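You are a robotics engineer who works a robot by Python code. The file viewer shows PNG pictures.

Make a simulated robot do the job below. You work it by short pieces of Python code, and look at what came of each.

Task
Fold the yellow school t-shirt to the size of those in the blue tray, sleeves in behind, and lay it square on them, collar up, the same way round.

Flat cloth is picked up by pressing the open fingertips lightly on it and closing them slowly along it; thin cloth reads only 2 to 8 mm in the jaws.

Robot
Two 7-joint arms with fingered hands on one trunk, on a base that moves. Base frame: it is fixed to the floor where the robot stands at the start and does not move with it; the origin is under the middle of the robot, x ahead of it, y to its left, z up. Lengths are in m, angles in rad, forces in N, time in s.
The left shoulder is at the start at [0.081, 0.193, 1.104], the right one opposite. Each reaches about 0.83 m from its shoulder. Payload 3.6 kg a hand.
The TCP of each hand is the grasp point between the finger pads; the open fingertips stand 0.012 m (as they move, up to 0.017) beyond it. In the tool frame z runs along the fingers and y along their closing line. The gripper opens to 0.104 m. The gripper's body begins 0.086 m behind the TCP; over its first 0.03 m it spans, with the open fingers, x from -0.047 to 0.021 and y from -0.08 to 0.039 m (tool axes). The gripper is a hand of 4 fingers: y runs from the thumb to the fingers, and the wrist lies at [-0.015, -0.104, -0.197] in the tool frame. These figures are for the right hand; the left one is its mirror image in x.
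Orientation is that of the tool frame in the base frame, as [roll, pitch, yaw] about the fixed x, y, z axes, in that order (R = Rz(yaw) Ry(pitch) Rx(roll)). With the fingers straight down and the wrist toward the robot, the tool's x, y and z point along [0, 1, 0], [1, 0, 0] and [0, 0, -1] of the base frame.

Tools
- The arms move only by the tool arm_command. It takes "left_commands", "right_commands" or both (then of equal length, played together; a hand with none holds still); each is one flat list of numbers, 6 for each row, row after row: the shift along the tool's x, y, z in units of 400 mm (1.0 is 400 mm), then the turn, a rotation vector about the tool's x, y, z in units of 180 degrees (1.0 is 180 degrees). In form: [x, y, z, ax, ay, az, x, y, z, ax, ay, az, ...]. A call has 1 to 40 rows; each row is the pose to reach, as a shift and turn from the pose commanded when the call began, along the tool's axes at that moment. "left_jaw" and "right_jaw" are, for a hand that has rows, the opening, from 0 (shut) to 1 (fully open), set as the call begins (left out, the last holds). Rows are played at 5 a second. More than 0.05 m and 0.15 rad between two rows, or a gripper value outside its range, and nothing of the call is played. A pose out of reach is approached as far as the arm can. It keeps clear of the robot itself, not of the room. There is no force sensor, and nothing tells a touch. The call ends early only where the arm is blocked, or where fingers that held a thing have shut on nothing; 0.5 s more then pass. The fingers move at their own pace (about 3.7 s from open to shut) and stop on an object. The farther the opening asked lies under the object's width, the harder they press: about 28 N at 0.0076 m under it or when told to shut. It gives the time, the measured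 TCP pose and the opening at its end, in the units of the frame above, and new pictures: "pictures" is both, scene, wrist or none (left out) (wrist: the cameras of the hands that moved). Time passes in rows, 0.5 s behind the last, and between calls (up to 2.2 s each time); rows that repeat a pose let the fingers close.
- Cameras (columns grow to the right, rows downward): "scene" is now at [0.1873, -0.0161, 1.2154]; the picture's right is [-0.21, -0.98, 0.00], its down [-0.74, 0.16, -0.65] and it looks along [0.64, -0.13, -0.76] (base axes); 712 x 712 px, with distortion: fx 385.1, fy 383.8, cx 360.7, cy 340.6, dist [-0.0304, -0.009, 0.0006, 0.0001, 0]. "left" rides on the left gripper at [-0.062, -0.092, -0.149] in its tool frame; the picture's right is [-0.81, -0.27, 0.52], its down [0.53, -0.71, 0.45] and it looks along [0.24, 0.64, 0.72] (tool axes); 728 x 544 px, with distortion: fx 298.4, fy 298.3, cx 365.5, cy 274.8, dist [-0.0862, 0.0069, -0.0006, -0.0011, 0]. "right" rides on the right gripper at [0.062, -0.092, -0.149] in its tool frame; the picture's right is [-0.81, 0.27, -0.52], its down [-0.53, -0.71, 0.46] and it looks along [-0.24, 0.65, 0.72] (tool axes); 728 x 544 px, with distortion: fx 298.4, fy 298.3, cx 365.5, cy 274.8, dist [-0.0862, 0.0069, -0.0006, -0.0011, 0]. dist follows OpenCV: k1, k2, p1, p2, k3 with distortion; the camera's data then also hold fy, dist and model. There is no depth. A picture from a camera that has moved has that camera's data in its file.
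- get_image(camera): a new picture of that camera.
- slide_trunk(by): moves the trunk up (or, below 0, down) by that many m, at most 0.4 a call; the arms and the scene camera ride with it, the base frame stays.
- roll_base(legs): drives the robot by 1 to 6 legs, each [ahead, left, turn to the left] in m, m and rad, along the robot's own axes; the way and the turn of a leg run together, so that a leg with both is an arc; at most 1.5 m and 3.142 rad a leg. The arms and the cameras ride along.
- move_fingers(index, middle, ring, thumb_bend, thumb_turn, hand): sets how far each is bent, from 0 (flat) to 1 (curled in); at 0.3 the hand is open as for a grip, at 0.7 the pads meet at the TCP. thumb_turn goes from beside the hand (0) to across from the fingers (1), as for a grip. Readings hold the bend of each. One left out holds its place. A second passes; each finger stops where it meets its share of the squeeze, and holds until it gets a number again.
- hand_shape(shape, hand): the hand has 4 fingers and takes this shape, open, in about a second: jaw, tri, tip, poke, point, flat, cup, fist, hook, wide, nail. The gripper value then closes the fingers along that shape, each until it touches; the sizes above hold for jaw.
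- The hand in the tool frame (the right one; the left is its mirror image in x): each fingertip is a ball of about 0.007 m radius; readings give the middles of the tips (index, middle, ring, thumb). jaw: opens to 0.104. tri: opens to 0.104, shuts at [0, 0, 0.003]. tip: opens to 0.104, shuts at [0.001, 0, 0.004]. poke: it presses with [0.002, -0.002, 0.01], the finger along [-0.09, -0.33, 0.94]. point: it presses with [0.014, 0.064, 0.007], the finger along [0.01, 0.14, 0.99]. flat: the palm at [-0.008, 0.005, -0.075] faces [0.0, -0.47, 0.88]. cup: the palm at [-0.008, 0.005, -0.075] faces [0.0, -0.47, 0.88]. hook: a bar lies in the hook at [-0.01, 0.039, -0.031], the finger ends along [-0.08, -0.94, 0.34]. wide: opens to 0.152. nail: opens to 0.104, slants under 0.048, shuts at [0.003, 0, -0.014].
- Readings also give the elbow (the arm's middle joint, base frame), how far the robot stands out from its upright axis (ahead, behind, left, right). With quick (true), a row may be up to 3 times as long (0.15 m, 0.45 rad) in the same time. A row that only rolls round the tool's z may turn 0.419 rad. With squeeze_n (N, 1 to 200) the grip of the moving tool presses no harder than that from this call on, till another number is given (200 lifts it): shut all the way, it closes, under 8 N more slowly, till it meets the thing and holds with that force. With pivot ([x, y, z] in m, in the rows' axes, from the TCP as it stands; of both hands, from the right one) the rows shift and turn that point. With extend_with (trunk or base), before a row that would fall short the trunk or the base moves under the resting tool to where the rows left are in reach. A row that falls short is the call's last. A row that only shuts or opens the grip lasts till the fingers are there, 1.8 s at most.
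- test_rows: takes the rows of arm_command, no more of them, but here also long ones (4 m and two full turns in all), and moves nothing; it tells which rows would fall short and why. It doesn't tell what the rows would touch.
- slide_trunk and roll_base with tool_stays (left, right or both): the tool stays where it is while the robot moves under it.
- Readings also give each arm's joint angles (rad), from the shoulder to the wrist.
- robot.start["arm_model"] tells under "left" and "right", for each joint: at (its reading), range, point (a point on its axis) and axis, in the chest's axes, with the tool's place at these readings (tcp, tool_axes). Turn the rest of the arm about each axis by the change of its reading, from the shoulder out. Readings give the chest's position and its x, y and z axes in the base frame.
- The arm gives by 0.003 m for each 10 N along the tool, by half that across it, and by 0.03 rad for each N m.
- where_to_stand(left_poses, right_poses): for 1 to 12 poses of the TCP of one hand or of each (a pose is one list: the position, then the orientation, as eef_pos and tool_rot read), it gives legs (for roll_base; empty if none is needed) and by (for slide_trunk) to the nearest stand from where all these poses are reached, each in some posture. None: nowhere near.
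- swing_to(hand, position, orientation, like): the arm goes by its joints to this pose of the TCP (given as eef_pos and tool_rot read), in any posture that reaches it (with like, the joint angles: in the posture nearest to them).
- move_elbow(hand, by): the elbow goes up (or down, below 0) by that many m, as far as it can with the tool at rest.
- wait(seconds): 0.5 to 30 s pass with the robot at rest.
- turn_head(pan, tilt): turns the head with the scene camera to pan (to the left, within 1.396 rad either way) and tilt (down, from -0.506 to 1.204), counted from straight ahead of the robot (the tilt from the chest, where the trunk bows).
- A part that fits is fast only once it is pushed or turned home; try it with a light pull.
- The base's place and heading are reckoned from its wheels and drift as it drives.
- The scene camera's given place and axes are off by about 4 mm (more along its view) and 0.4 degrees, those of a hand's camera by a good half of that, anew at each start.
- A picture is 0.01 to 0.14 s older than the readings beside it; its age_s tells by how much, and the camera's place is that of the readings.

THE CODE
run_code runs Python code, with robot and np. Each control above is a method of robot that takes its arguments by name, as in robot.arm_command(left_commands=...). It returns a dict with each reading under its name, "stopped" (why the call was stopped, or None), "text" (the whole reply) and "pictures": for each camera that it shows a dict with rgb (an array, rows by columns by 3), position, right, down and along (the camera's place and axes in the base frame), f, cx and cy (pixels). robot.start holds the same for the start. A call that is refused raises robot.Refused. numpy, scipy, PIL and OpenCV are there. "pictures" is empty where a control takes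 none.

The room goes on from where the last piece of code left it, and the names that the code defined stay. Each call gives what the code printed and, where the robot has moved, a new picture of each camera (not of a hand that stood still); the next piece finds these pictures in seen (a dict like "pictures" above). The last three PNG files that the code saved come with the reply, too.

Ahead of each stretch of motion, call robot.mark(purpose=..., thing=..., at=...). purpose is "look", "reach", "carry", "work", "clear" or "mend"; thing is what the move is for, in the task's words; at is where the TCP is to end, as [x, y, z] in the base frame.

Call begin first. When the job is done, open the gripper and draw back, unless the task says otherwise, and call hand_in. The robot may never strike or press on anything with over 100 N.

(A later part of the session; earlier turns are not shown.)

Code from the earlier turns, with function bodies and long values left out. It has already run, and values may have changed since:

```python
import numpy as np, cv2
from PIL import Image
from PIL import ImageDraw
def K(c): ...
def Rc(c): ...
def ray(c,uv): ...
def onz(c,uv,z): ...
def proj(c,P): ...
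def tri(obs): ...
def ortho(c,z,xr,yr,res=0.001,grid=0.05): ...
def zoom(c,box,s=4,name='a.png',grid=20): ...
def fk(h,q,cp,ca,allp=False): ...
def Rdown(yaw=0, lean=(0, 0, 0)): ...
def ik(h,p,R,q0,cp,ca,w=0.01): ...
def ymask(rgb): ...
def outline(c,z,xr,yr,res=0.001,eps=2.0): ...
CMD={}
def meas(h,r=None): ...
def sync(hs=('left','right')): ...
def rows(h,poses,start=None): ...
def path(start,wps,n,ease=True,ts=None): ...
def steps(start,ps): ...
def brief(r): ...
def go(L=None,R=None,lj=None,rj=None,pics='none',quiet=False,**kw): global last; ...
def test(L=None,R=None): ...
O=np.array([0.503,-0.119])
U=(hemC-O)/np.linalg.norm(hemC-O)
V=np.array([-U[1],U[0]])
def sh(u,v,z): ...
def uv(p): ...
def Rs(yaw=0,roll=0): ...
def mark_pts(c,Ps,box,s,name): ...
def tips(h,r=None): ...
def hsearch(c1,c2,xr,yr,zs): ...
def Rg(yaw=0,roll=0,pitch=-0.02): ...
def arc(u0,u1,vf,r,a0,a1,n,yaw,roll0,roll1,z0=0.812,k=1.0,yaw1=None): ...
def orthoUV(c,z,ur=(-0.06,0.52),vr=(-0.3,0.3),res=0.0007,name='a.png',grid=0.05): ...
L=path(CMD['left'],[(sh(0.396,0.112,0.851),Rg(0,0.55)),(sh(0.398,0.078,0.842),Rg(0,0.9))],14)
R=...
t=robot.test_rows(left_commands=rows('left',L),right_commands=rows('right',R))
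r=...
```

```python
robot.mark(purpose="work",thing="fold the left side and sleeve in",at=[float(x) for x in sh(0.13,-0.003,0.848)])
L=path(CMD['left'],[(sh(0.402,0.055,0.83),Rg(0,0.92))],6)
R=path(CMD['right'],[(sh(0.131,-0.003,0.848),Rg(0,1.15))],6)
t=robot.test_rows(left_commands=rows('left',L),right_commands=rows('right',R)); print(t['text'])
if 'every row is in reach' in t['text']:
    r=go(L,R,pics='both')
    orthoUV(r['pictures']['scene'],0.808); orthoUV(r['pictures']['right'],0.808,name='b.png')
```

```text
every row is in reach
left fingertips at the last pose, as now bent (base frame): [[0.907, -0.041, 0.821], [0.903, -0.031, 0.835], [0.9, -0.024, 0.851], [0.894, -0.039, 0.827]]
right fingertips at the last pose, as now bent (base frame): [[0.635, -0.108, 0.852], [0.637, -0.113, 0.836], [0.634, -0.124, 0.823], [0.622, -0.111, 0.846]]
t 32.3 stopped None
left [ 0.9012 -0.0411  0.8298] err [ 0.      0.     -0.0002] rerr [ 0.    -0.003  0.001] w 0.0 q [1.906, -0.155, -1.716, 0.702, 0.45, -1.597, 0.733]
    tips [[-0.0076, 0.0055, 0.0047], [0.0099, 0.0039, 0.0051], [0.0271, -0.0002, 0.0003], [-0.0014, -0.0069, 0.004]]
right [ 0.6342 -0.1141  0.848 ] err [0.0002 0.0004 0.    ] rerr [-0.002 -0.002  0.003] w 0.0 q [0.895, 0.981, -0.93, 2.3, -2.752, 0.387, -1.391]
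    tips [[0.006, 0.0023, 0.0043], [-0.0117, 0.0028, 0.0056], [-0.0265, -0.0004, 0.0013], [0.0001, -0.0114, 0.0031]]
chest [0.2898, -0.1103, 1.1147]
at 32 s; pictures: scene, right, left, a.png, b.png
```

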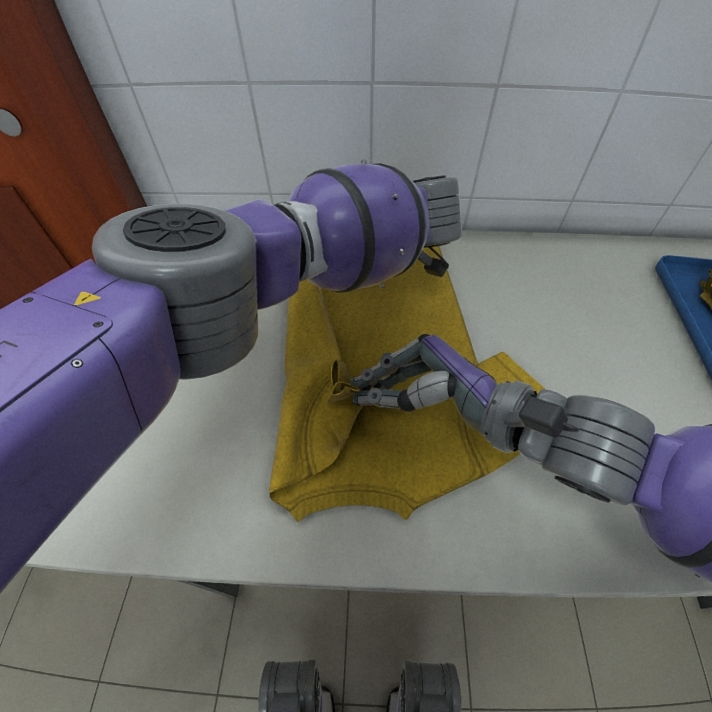

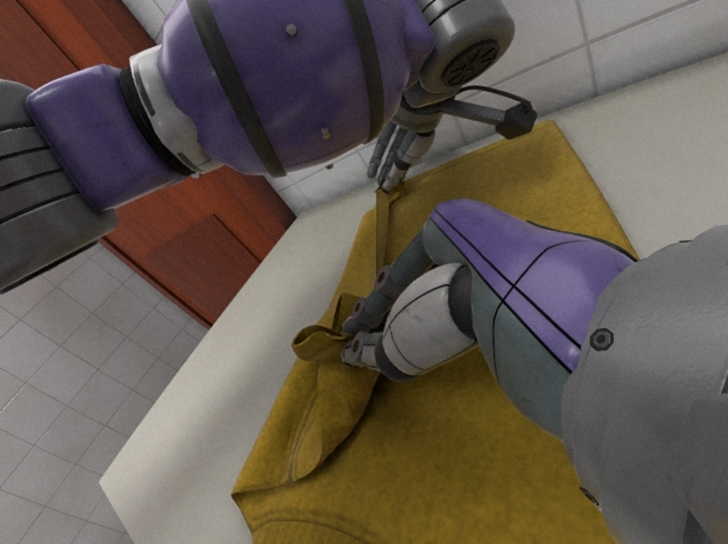

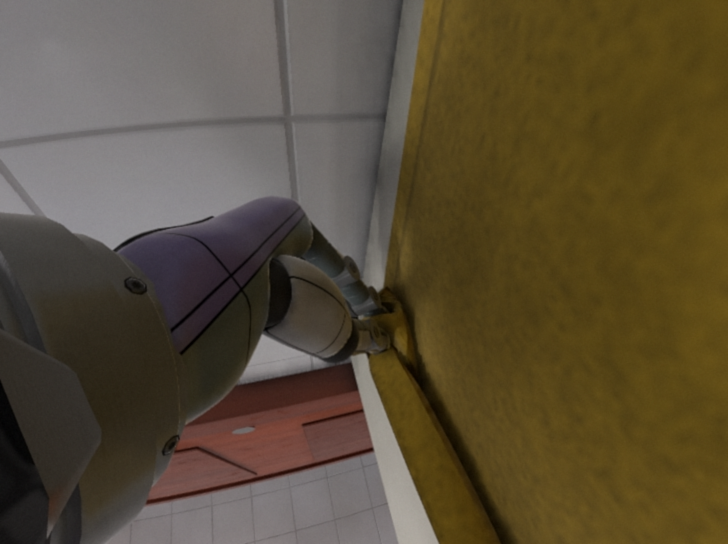

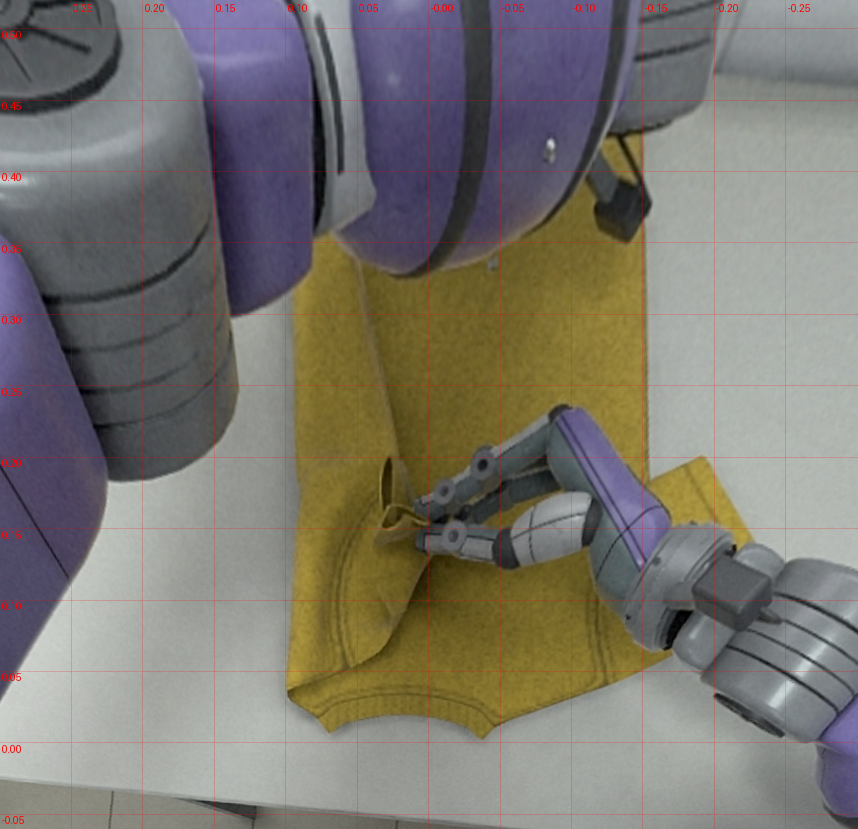

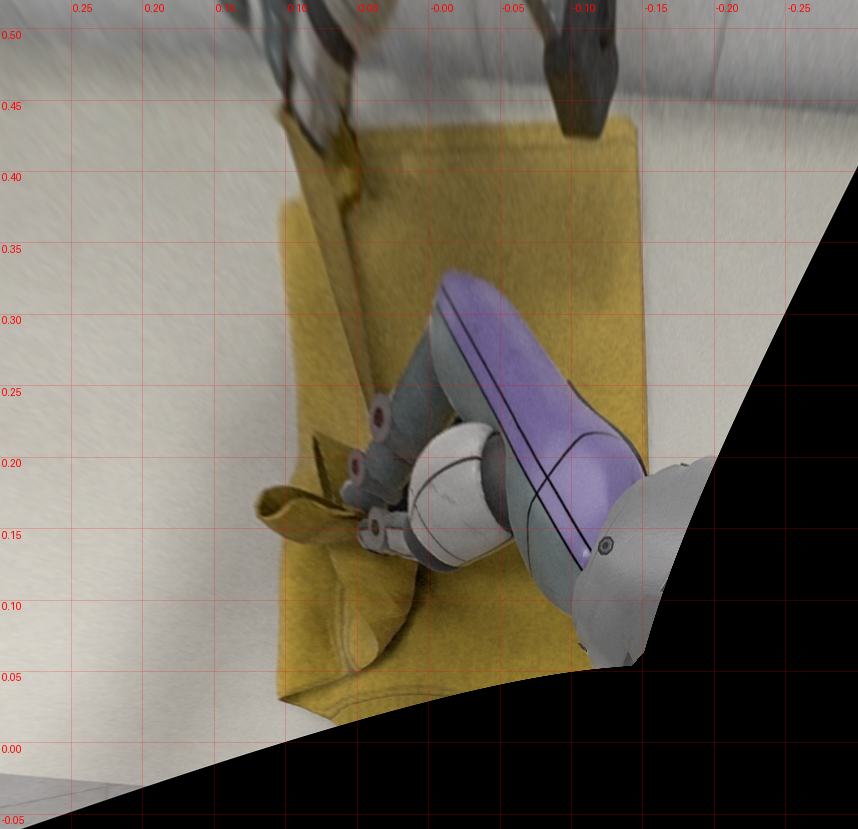

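```python
robot.mark(purpose="clear",thing="let go of the left side and sleeve",at=[float(x) for x in sh(0.131,-0.06,0.86)])
L=path(CMD['left'],[(sh(0.412,0.052,0.83),Rg(0,0.9)),(sh(0.414,0.025,0.835),Rg(0,0.8))],12,ease=False,ts=[0,0.55,1])
R=path(CMD['right'],[(sh(0.131,-0.008,0.848),Rg(0,1.15)),(sh(0.135,-0.06,0.858),Rg(0,1.0))],12,ease=False,ts=[0,0.5,1])
t=robot.test_rows(left_commands=rows('left',L),right_commands=rows('right',R)); print(t['text'])
if 'every row is in reach' in t['text']:
    r=go(L,R,0.4,0.5,pics='both')
    orthoUV(r['pictures']['scene'],0.808); orthoUV(r['pictures']['right'],0.808,name='b.png')
```

```text
every row is in reach
left fingertips at the last pose, as now bent (base frame): [[0.921, -0.071, 0.827], [0.917, -0.06, 0.839], [0.913, -0.051, 0.854], [0.907, -0.068, 0.831]]
right fingertips at the last pose, as now bent (base frame): [[0.643, -0.164, 0.861], [0.644, -0.172, 0.846], [0.642, -0.184, 0.835], [0.629, -0.168, 0.856]]
t 35.0 stopped None
left [ 0.9144 -0.0702  0.8346] err [-0.0005  0.0002 -0.0004] rerr [-0.002  0.     0.004] w 0.0429 q [1.92, -0.257, -1.639, 0.51, 0.482, -1.48, 0.71]
    tips [[-0.0064, 0.028, 0.0036], [0.0114, 0.028, 0.0029], [0.0278, 0.0286, 0.0004], [0.0003, -0.0291, 0.0034]]
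right [ 0.6412 -0.1711  0.8581] err [-0.      0.0001  0.0001] rerr [ 0.005  0.001 -0.001] w 0.0522 q [0.859, 1.145, -0.77, 2.349, -2.429, 0.445, -1.656]
    tips [[0.0063, 0.0346, 0.0041], [-0.0119, 0.0333, 0.0039], [-0.0277, 0.0343, 0.0003], [0.0002, -0.0352, 0.0036]]
chest [0.2898, -0.1105, 1.1143]
at 35 s; pictures: scene, right, left, a.png, b.png
```

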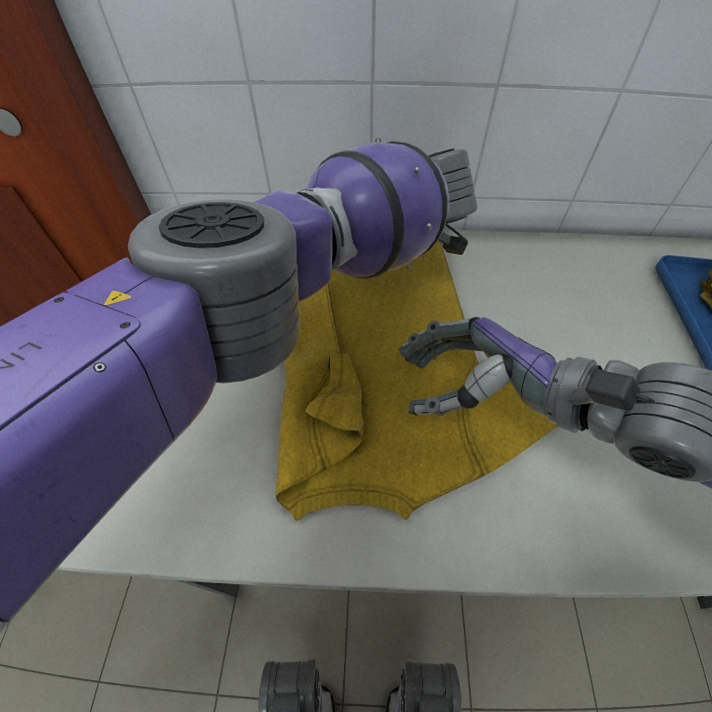

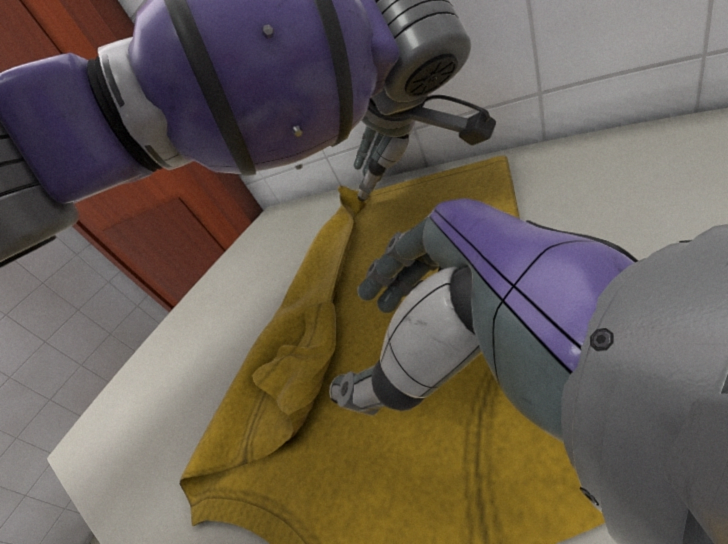

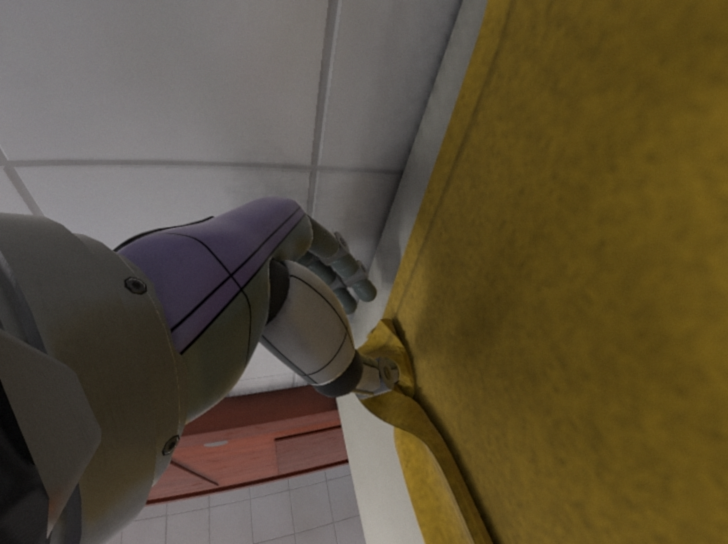

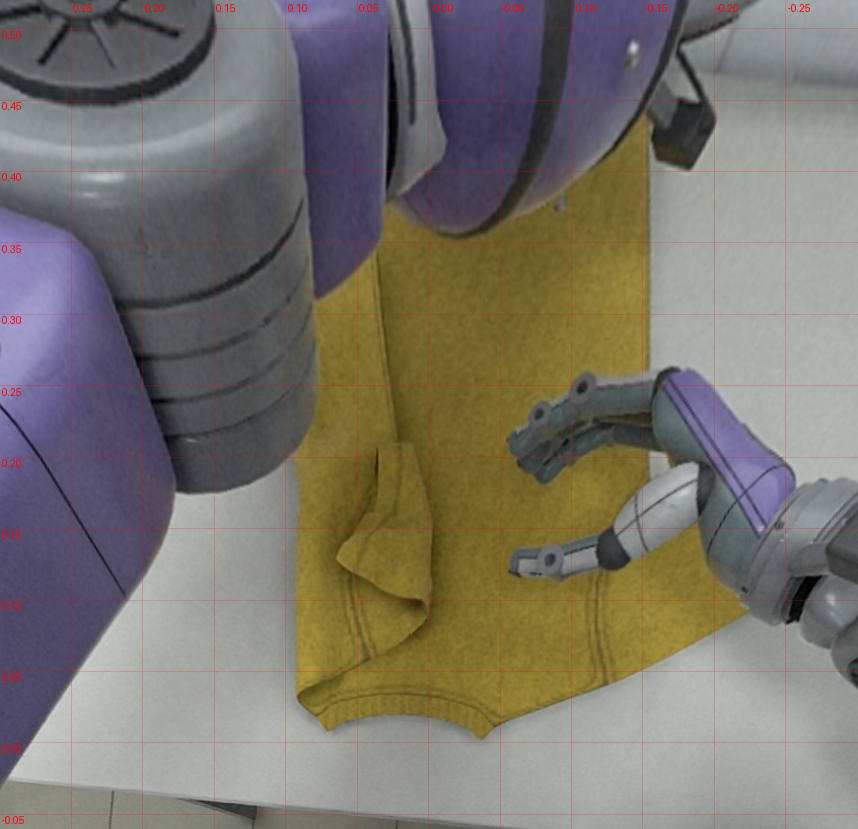

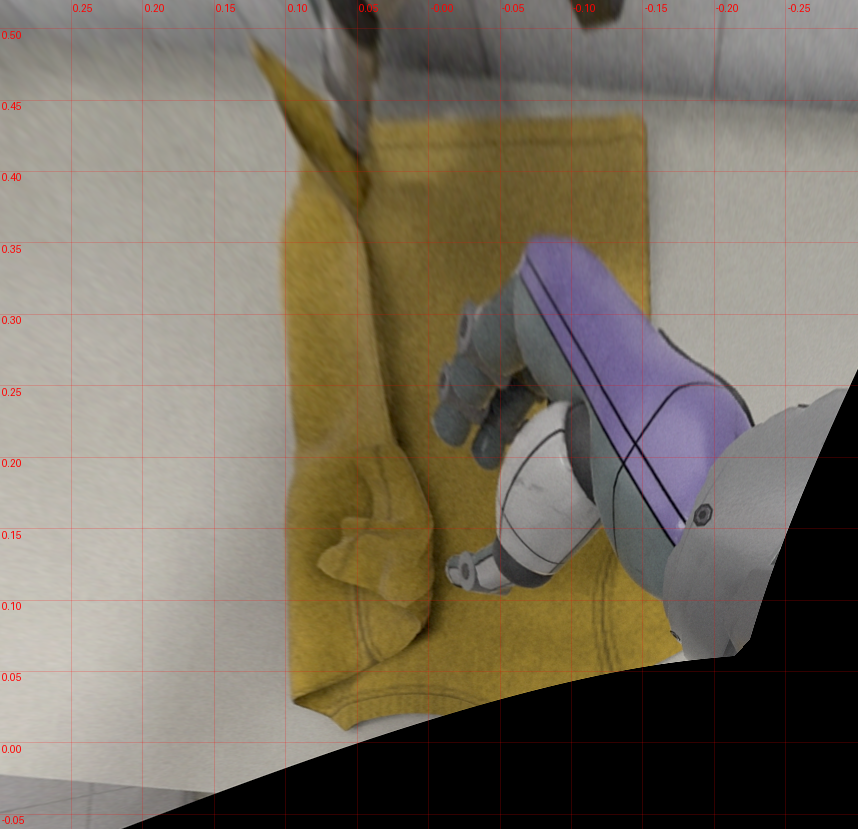

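```python
p=r['pictures']
def zb(c,box,s,name,g=0.7,grid=10):
    im=zoom(c,box,s,None,grid); a=np.array(im)/255.; Image.fromarray((np.clip(a**g,0,1)*255).astype(np.uint8)).save(name)
zb(p['right'],(295,150,415,270),8,'a.png'); zb(p['left'],(330,280,470,480),5,'b.png'); zb(p['right'],(200,280,360,500),5,'c.png')
```

```text
at 35 s; pictures: a.png, b.png, c.png
```

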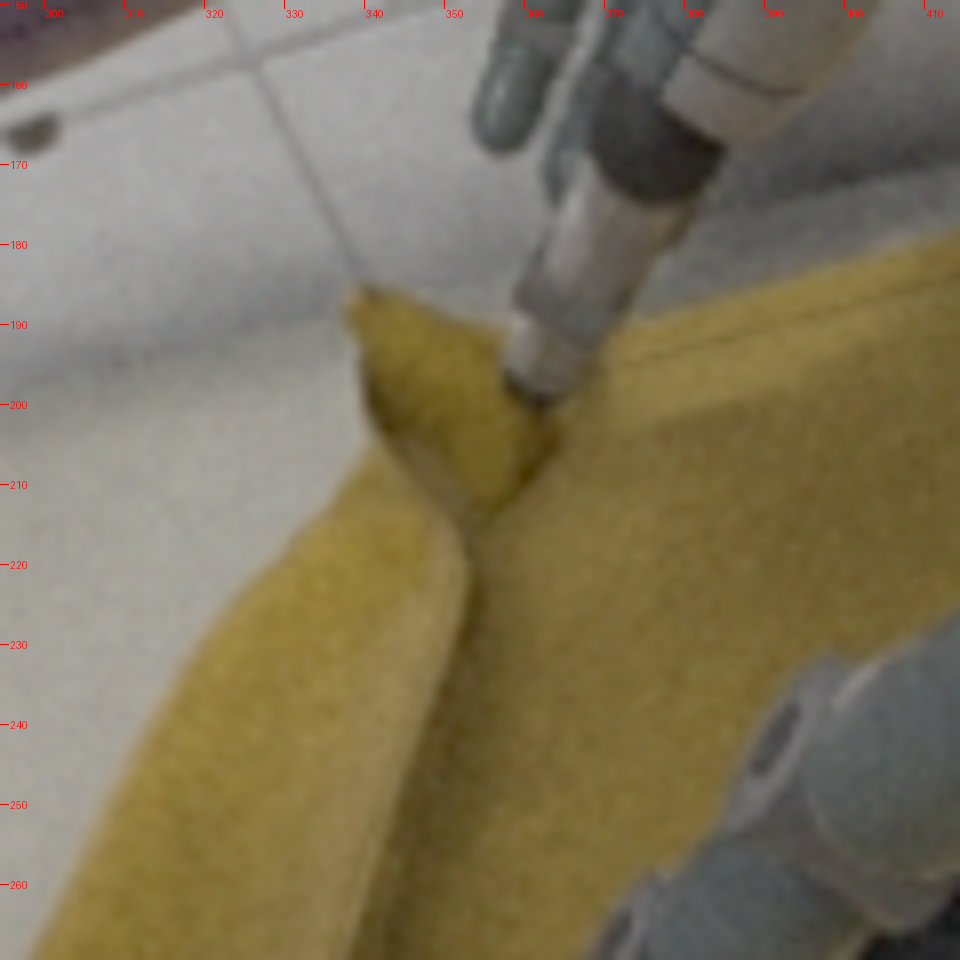

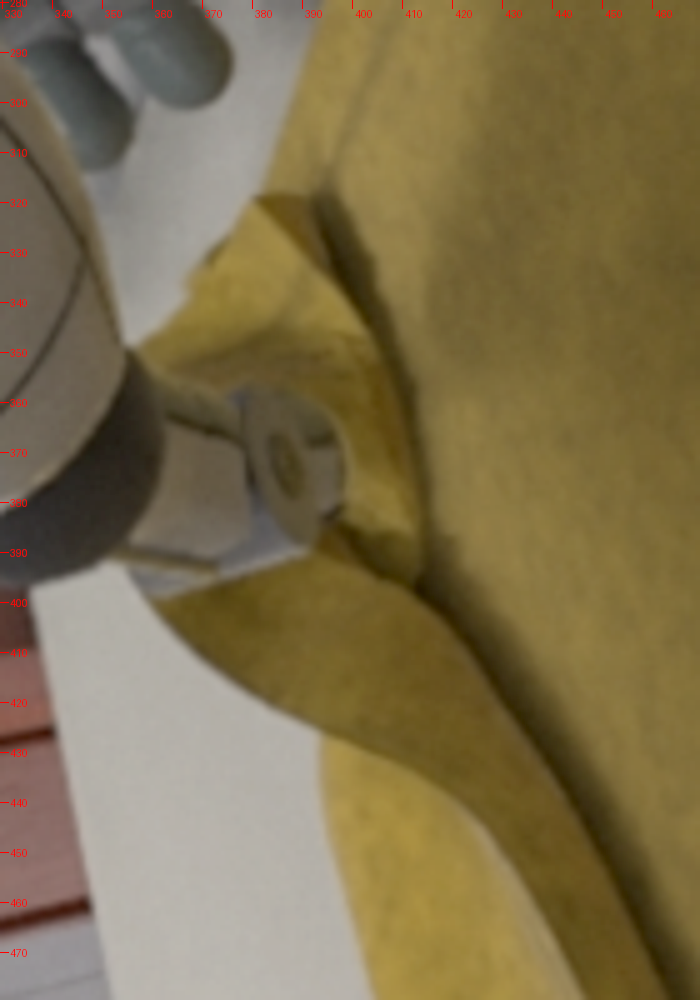

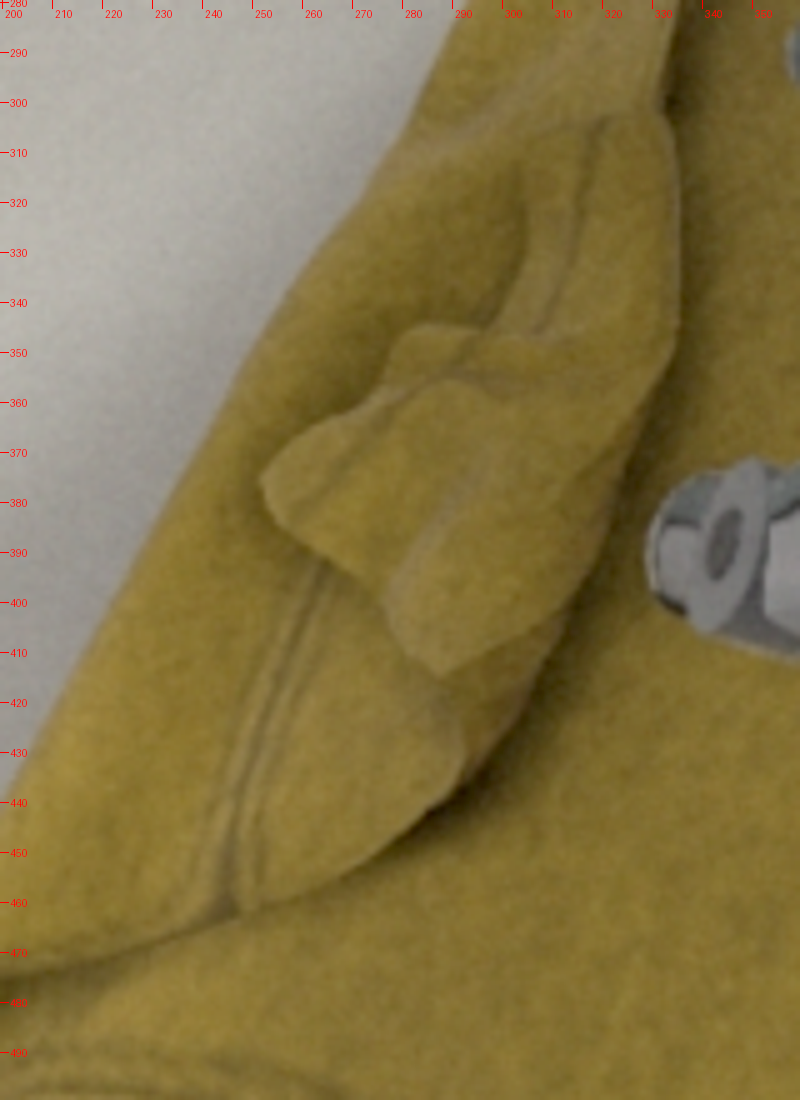

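```python
sA,rA,lA=p['scene'],p['right'],p['left']
def tuv(obs):
    q,e=tri(obs); return np.r_[uv(q),q[2]].round(4),e
robot.mark(purpose="mend",thing="stroke the turned-up hem corner flat",at=[float(x) for x in sh(0.395,0.135,0.86)])
L=path(CMD['left'],[(sh(0.408,0.03,0.875),Rg(0,0.55)),(sh(0.40,0.085,0.89),Rg(0,0.2)),(sh(0.392,0.135,0.865),Rg(0,-0.1))],13)
R=path(CMD['right'],[(sh(0.20,-0.11,0.91),Rg(0,0.6)),(sh(0.31,-0.17,0.92),Rg(0,0.15))],13)
print(steps(CMD['left'],L),steps(CMD['right'],R))
t=robot.test_rows(left_commands=rows('left',L),right_commands=rows('right',R)); print(t['text'])
if 'every row is in reach' in t['text']:
    r=go(L,R,0.05,0.3,pics='both'); p=r['pictures']
    orthoUV(p['scene'],0.808); zb(p['left'],(350,200,600,450),4,'b.png'); zb(p['scene'],(250,220,400,530),4,'c.png')
```

```text
(np.float64(0.018), 0.091) (np.float64(0.022), 0.086)
every row is in reach
left fingertips at the last pose, as now bent (base frame): [[0.915, 0.034, 0.862], [0.914, 0.051, 0.861], [0.913, 0.068, 0.863], [0.857, 0.036, 0.861]]
right fingertips at the last pose, as now bent (base frame): [[0.856, -0.262, 0.918], [0.856, -0.279, 0.915], [0.857, -0.295, 0.917], [0.787, -0.272, 0.917]]
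t 38.1 stopped None
left [0.8861 0.0381 0.8653] err [-0.0005 -0.0001  0.0003] rerr [-0.003  0.    -0.002] w 0.0044 q [1.74, 0.654, -1.115, 1.543, 0.801, -1.25, 0.913]
    tips [[-0.0069, 0.0087, 0.0041], [0.011, 0.0087, 0.0034], [0.0279, 0.0097, 0.0001], [0.0003, -0.0093, 0.0033]]
right [ 0.8218 -0.2706  0.9208] err [-0.0004  0.0004  0.0008] rerr [ 0.004  0.003 -0.004] w 0.0314 q [1.7, 0.815, -0.958, 1.836, -2.189, 1.356, -2.283]
    tips [[0.0053, 0.0232, 0.0033], [-0.0108, 0.0234, 0.0042], [-0.0276, 0.0246, -0.0003], [0.0001, -0.0244, 0.0027]]
chest [0.2897, -0.1105, 1.1143]
at 38 s; pictures: scene, right, left, a.png, b.png, c.png
```

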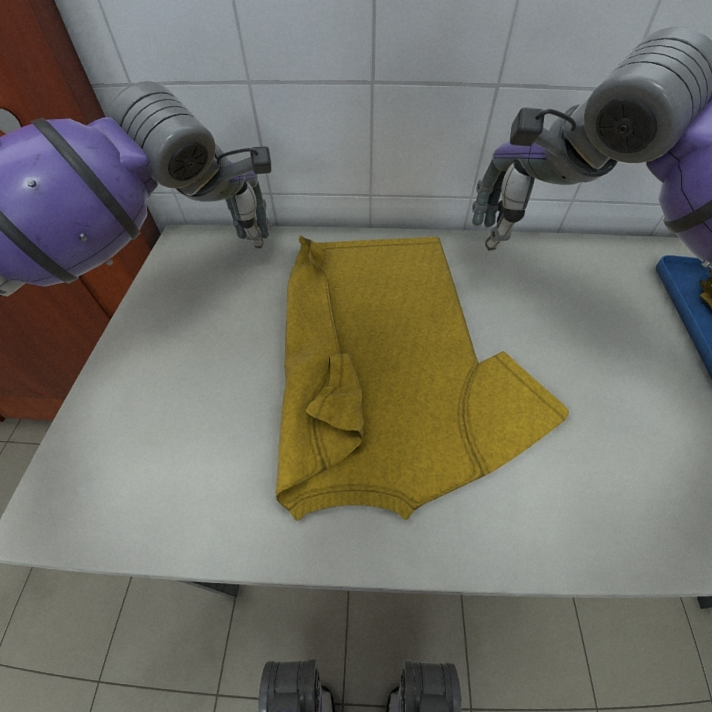

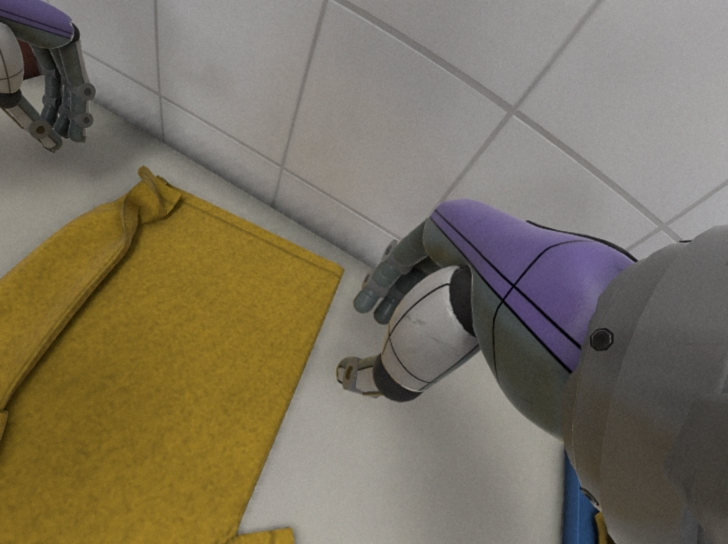

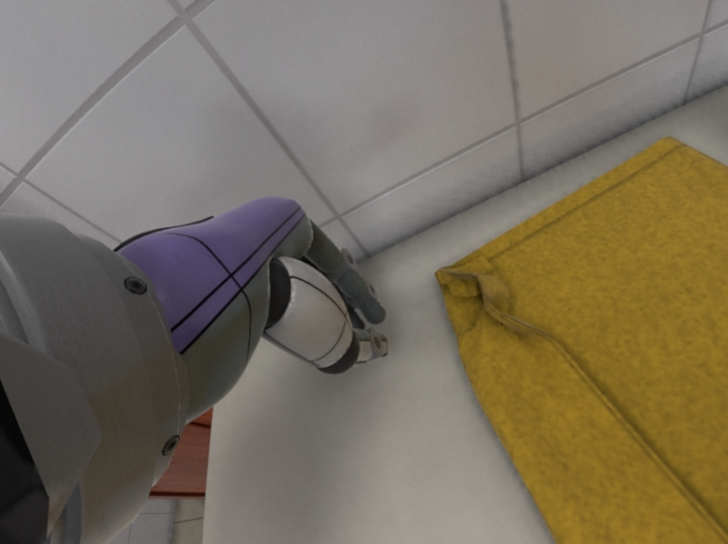

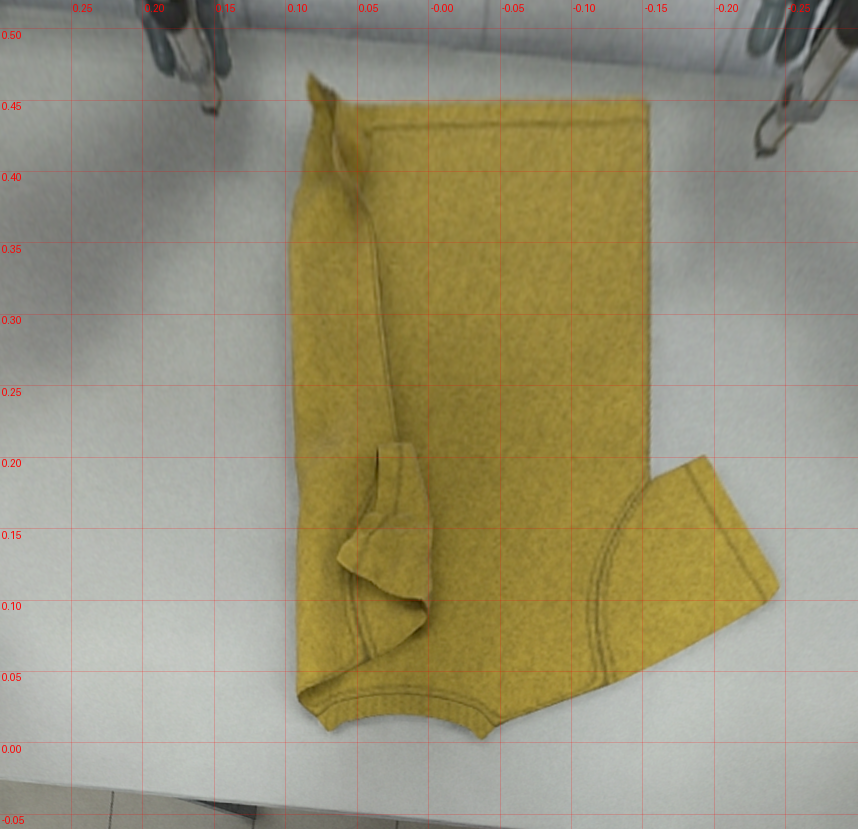

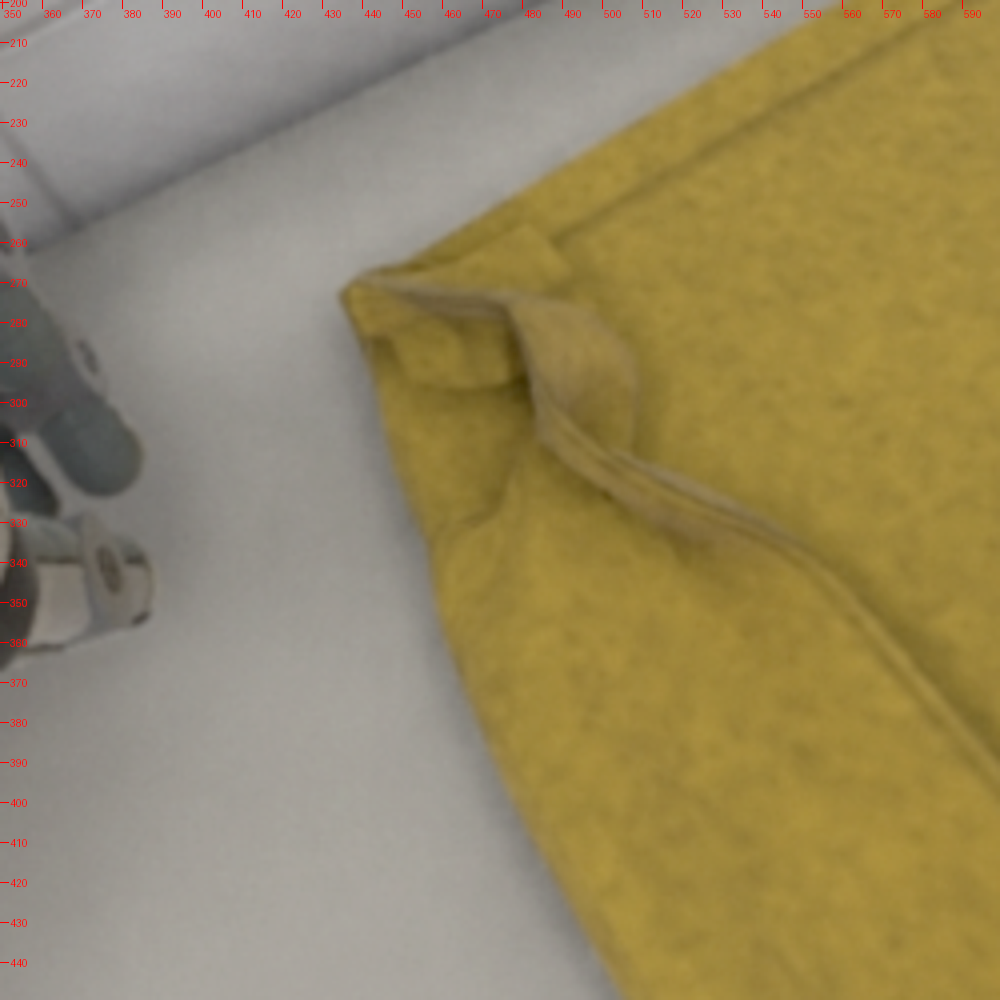

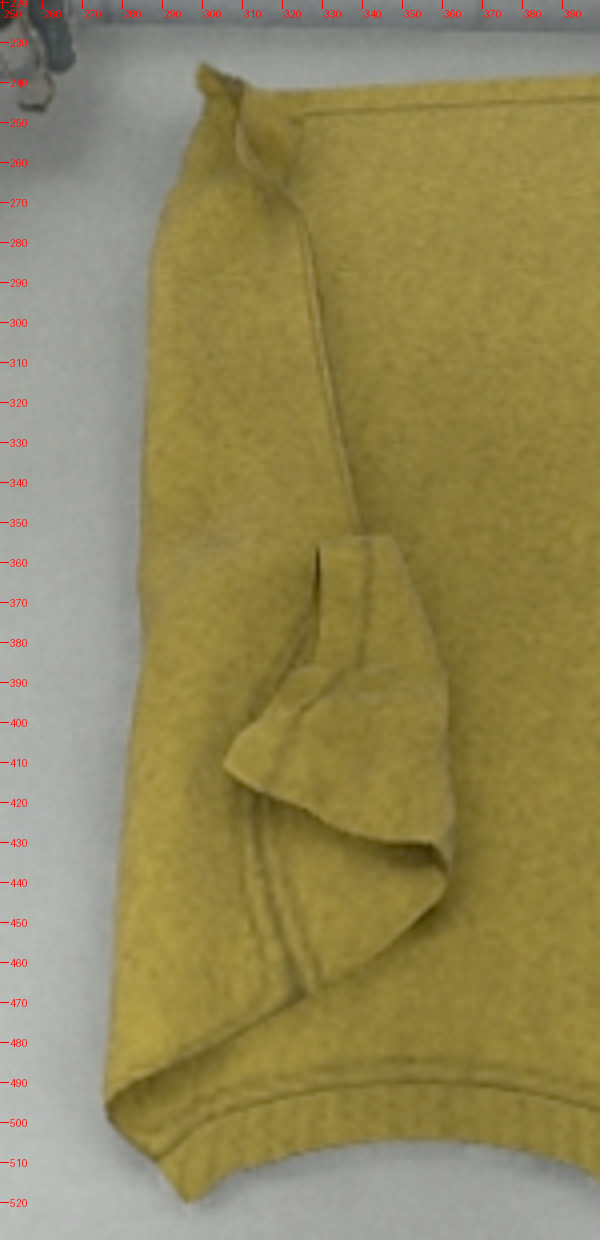

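```python
sB,rB,lB=p['scene'],p['right'],p['left']
print('hem tip',tuv([(sB,(300,236)),(rB,(141,168)),(rA,(339,187))]))
print('hem tip L',tuv([(sB,(300,236)),(lB,(437,271))]))
print('sleeve tip',tuv([(sB,(305.5,411)),(rA,(252,377))]))
print('cuff lo',tuv([(sB,(329,354)),(rA,(303,307))]))
print('armhole top',tuv([(sB,(325,468)),(rA,(247,462))]))
print('z bend',tuv([(sB,(358,430)),(rA,(287,414))]))
# dense height map from the scene picture against a wrist picture
def hmap(c1,c2,ur,vr,zs,res=0.001,win=13):
    us=np.arange(ur[1],ur[0],-res); vs=np.arange(vr[1],vr[0],-res); A,B=np.meshgrid(us,vs,indexing='ij'); P=O+A.reshape(-1,1)*U+B.reshape(-1,1)*V
    def hp(c):
        g=c['rgb'].astype(np.float32)[...,:2].sum(2); return g
    g1,g2=hp(c1),hp(c2); sc_=[]
    for z in zs:
        X=np.c_[P,np.full(len(P),z)]; o=[]
        for c,g in((c1,g1),(c2,g2)):
            q=proj(c,X).reshape(A.shape+(2,)).astype(np.float32); a=cv2.remap(g,q[...,0],q[...,1],cv2.INTER_CUBIC)
            o.append(cv2.GaussianBlur(a,(0,0),1.0)-cv2.GaussianBlur(a,(0,0),4))
        f=lambda x:cv2.GaussianBlur(x,(0,0),win/2)
        sc_.append(f(o[0]*o[1])/np.sqrt(f(o[0]**2)*f(o[1]**2)+1e-6))
    sc_=np.array(sc_); return us,vs,np.array(zs)[sc_.argmax(0)],sc_.max(0)
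def showh(us,vs,Z,C,du=15,dv=10,th=0.45):
    print('      '+' '.join('%4d'%round(v*1000) for v in vs[5::dv]))
    for i in range(5,len(us),du): print('%5d '%round(us[i]*1000)+' '.join(('%4d'%round((Z[i,j]-0.8)*1000) if C[i,j]>th else '   .') for j in range(5,len(vs),dv)))
showh(*hmap(sB,rA,(0.0,0.42),(-0.05,0.12),np.arange(0.79,0.86,0.001)))
showh(*hmap(sB,lB,(0.25,0.46),(-0.05,0.12),np.arange(0.79,0.86,0.001)))
```

```text
hem tip (array([0.4171, 0.0781, 0.8385]), [0.0045, 0.0015, 0.003])
hem tip L (array([0.4288, 0.0785, 0.8355]), [0.0001, 0.0001])
sleeve tip (array([0.1196, 0.0626, 0.8201]), [0.0024, 0.0024])
cuff lo (array([0.1904, 0.0351, 0.829 ]), [0.0036, 0.0036])
armhole top (array([0.0592, 0.0418, 0.8028]), [0.002, 0.002])
z bend (array([0.0924, 0.0045, 0.8228]), [0.0014, 0.0014])
       115  105   95   85   75   65   55   45   35   25   15    5   -5  -15  -25  -35  -45
  415    .    .    .    .   45   46    .    .    .    .   16   17   17   18   18   19    .
  400    .    .    .    .    .    .   52    6    .    .    .    .    .    .    .    .    .
  385    .    .    .    .    .    .    .    .    .    .    .    .    .    .    .   44   43
  370    5    .    .    .    .   41   40   40    .    .    .    .    .    .    .    .    .
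  355    .   48    .    .    .    .    .    .    .    .    .    .    .    .    .    .    .
  340    2    .    .    .    .    .    .   16   16   15    .    .    .    .    .    .    .
  325   23    .   20   19    .    .    .   15   15   14    .    .    .    .    .    .    .
  310    1    1   20   20    .    .    .   14   14   14    .    .    .    .    .    .    .
  295    2    2    .    .    .    .    .   12   14   14    .    .    .    .    7    7    .
  280    0    .    .    .    .    .    .    .   14   14    .    .    .   30    .    .    .
  265    .    .    .   21    .    .    .   11   11   10    .    .    .    .    .    .    .
  250    .    .    8    .    .    .    .   58   58   58    .    .    .    .    .    .    .
  235    0    .    8    .    .    .    .    .   59   12   12   42    .    .    .    .    .
  220    0    .    8    8    .    .    .    .   58   12   11    .    .    .    .    .    .
  205    1    .    7    .    .    .    .    .   59    .    .    .    .    .    .    .    .
  190    9    .    .    .    .    .    .    .    .    .    .   14   14    .    .    .   34
  175   23    .    .   12    .    .    .    .    .    .    .   11   10    .    .    .    .
  160    .   10    .    .    .    .    .   50   50    .    .    7    7    .    .    .    .
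  145    0    .    .    .    .    .    .   48    .    .    .    8    8    7    .    .    .
  130    .    .    .    .    .    .    .   16   17    .    .    6    6    .    .    .    6
  115    .    .    .    .    .   22   23    .   19    .    .    7    7    .    .    .    .
  100    .    .    .    .   28    .   23   23   18   16    .    .    8    .    .    .    .
   85   37    8    .    .    .    .    6    6    .    1    3    4    6    .    .    .    .
   70    .    .    .    .    .    .    .    .    .   -2    0    2    2    .    .    .    .
   55   46    .    .    .  -10  -10  -10    .    .    .    0    .    .    .    .    .    .
   40   59   11   -8   -8  -10  -10   -8    .    .   11    7    5    5    .    .    .    .
   25    .   11   10    .    .    .    .    .   18   11    .    .    .    .    .    .    .
   10    .    .   -1   -1    .    .    .    .    .    .    .    .    .    .    .    .    .
       115  105   95   85   75   65   55   45   35   25   15    5   -5  -15  -25  -35  -45
  455    9  -10   29   30   29   28   27    6    3    2    3    3    3    3    2    2    2
  440   18   25   30    6    6    .    .    .    3    2    2    2    2    2    2    2    2
  425   21    .    .    .    .    .    .    .   24    2    2    2    2    2    2    2    2
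  410   47    .    1    .    .   42   41    .    .    2    2    2    2    3    2    2    3
  395   42    .    .    .    .   46   45    .    3    3    3    2    2    2    2    2    2
  380   49    1    3    .   14    .    .    .    .    3    2    2    2    2    2    1    1
  365    6    6    7   15   15   13   15   14    .    .    2    2    2    2    2    2    1
  350    .    9   11   16   17    8   18    .    .    .    2    3    2    2    2    2    2
  335    .    6   16   17    .    7    .   23   23   25    2    .    2    2    2    2    1
  320    .   11   17   19    .    .    7   24   23   25    .    .    3    3    2    .    .
  305    .    .   19   17    .    .    .   24   23   23    .    .    .    .    .    .    .
  290    .    .    .    .    .    .    .   24   24   24    .    .    .    .    .    .    .
  275    .    .    .    .    .    .    .    .   24   23    .    .    .    .    .    .    .
  260    .    .    .    .    .    .    .    .   25    .    .    .    .    .    .    .    .
at 38 s; pictures: none, as the robot has not moved
```

```python
robot.mark(purpose="work",thing="stroke the hem corner flat",at=[float(x) for x in sh(0.435,0.0,0.822)])
L=path(CMD['left'],[(sh(0.402,0.112,0.836),Rg(0,-0.1)),(sh(0.412,0.075,0.832),Rg(0,-0.05)),(sh(0.425,0.04,0.824),Rg(0,0.05)),(sh(0.437,0.003,0.822),Rg(0,0.1))],14,ease=False)
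L+=path(L[-1],[(sh(0.42,-0.01,0.86),Rg(0,0.1)),(sh(0.27,0.05,0.885),Rg(0,0)),(sh(0.128,0.092,0.85),Rg(0,-0.12))],15)
print(steps(CMD['left'],L))
t=robot.test_rows(left_commands=rows('left',L)); print(t['text'])
if 'every row is in reach' in t['text']:
    r=go(L,None,0.05,pics='both'); p=r['pictures']
    rr=robot.get_image(camera='right'); 
    orthoUV(p['scene'],0.808); zb(rr['pictures']['right'],(60,140,260,340),4,'b.png')
```

```text
(np.float64(0.036), 0.029)
left hand would fall short: row 28, 29 (row 28: joint 4 at its end (1 is at the shoulder); short by 0.004 m and 0.0 rad; the last pose is in reach with the trunk moved by 0.05 m; with extend_with the robot looks for a place from which the rows are in reach)
left fingertips at the last pose, as now bent (base frame): [[0.635, -0.026, 0.847], [0.634, -0.009, 0.845], [0.633, 0.009, 0.847], [0.615, -0.021, 0.847]]
at 38 s; pictures: scene
```

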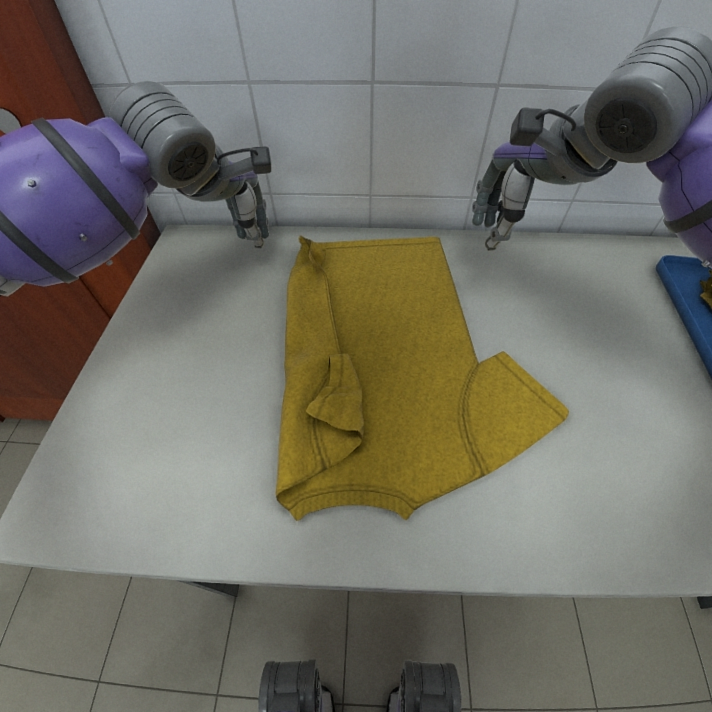

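```python
robot.mark(purpose="work",thing="stroke the hem corner flat",at=[float(x) for x in sh(0.437,0.003,0.822)])
L=path(CMD['left'],[(sh(0.402,0.112,0.836),Rg(0,-0.1)),(sh(0.412,0.075,0.832),Rg(0,-0.05)),(sh(0.425,0.04,0.824),Rg(0,0.05)),(sh(0.437,0.003,0.822),Rg(0,0.1))],14,ease=False)
L+=path(L[-1],[(sh(0.42,-0.005,0.86),Rg(0,0.1)),(sh(0.31,0.08,0.885),Rg(-0.3,-0.1))],9)
print(steps(CMD['left'],L))
t=robot.test_rows(left_commands=rows('left',L)); print(t['text'])
if 'every row is in reach' in t['text']:
    r=go(L,None,0.05,pics='both'); p=r['pictures']
    rr=robot.get_image(camera='right'); 
    orthoUV(p['scene'],0.808); zb(rr['pictures']['right'],(60,140,260,340),4,'b.png')
```

```text
(np.float64(0.028), 0.068)
every row is in reach
left fingertips at the last pose, as now bent (base frame): [[0.815, -0.03, 0.882], [0.819, -0.013, 0.88], [0.824, 0.003, 0.883], [0.798, -0.019, 0.881]]
t 43.1 stopped None
left [ 0.8075 -0.022   0.8849] err [-0.0004 -0.0006 -0.0001] rerr [-0.003 -0.    -0.001] w 0.0044 q [1.71, 0.728, -1.114, 1.883, 0.867, -1.271, 0.857]
    tips [[-0.0069, 0.0087, 0.0041], [0.011, 0.0087, 0.0034], [0.0279, 0.0097, 0.0001], [0.0003, -0.0093, 0.0033]]
right [ 0.8216 -0.2706  0.9206] err [-0.0006  0.0004  0.0006] rerr [ 0.005  0.001 -0.004] w 0.0314 q [1.7, 0.817, -0.958, 1.84, -2.189, 1.356, -2.281]
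    tips [[0.0053, 0.0232, 0.0033], [-0.0108, 0.0234, 0.0042], [-0.0276, 0.0246, -0.0003], [0.0001, -0.0244, 0.0027]]
chest [0.2899, -0.1105, 1.1137]
at 43 s; pictures: scene, left, a.png, b.png
```

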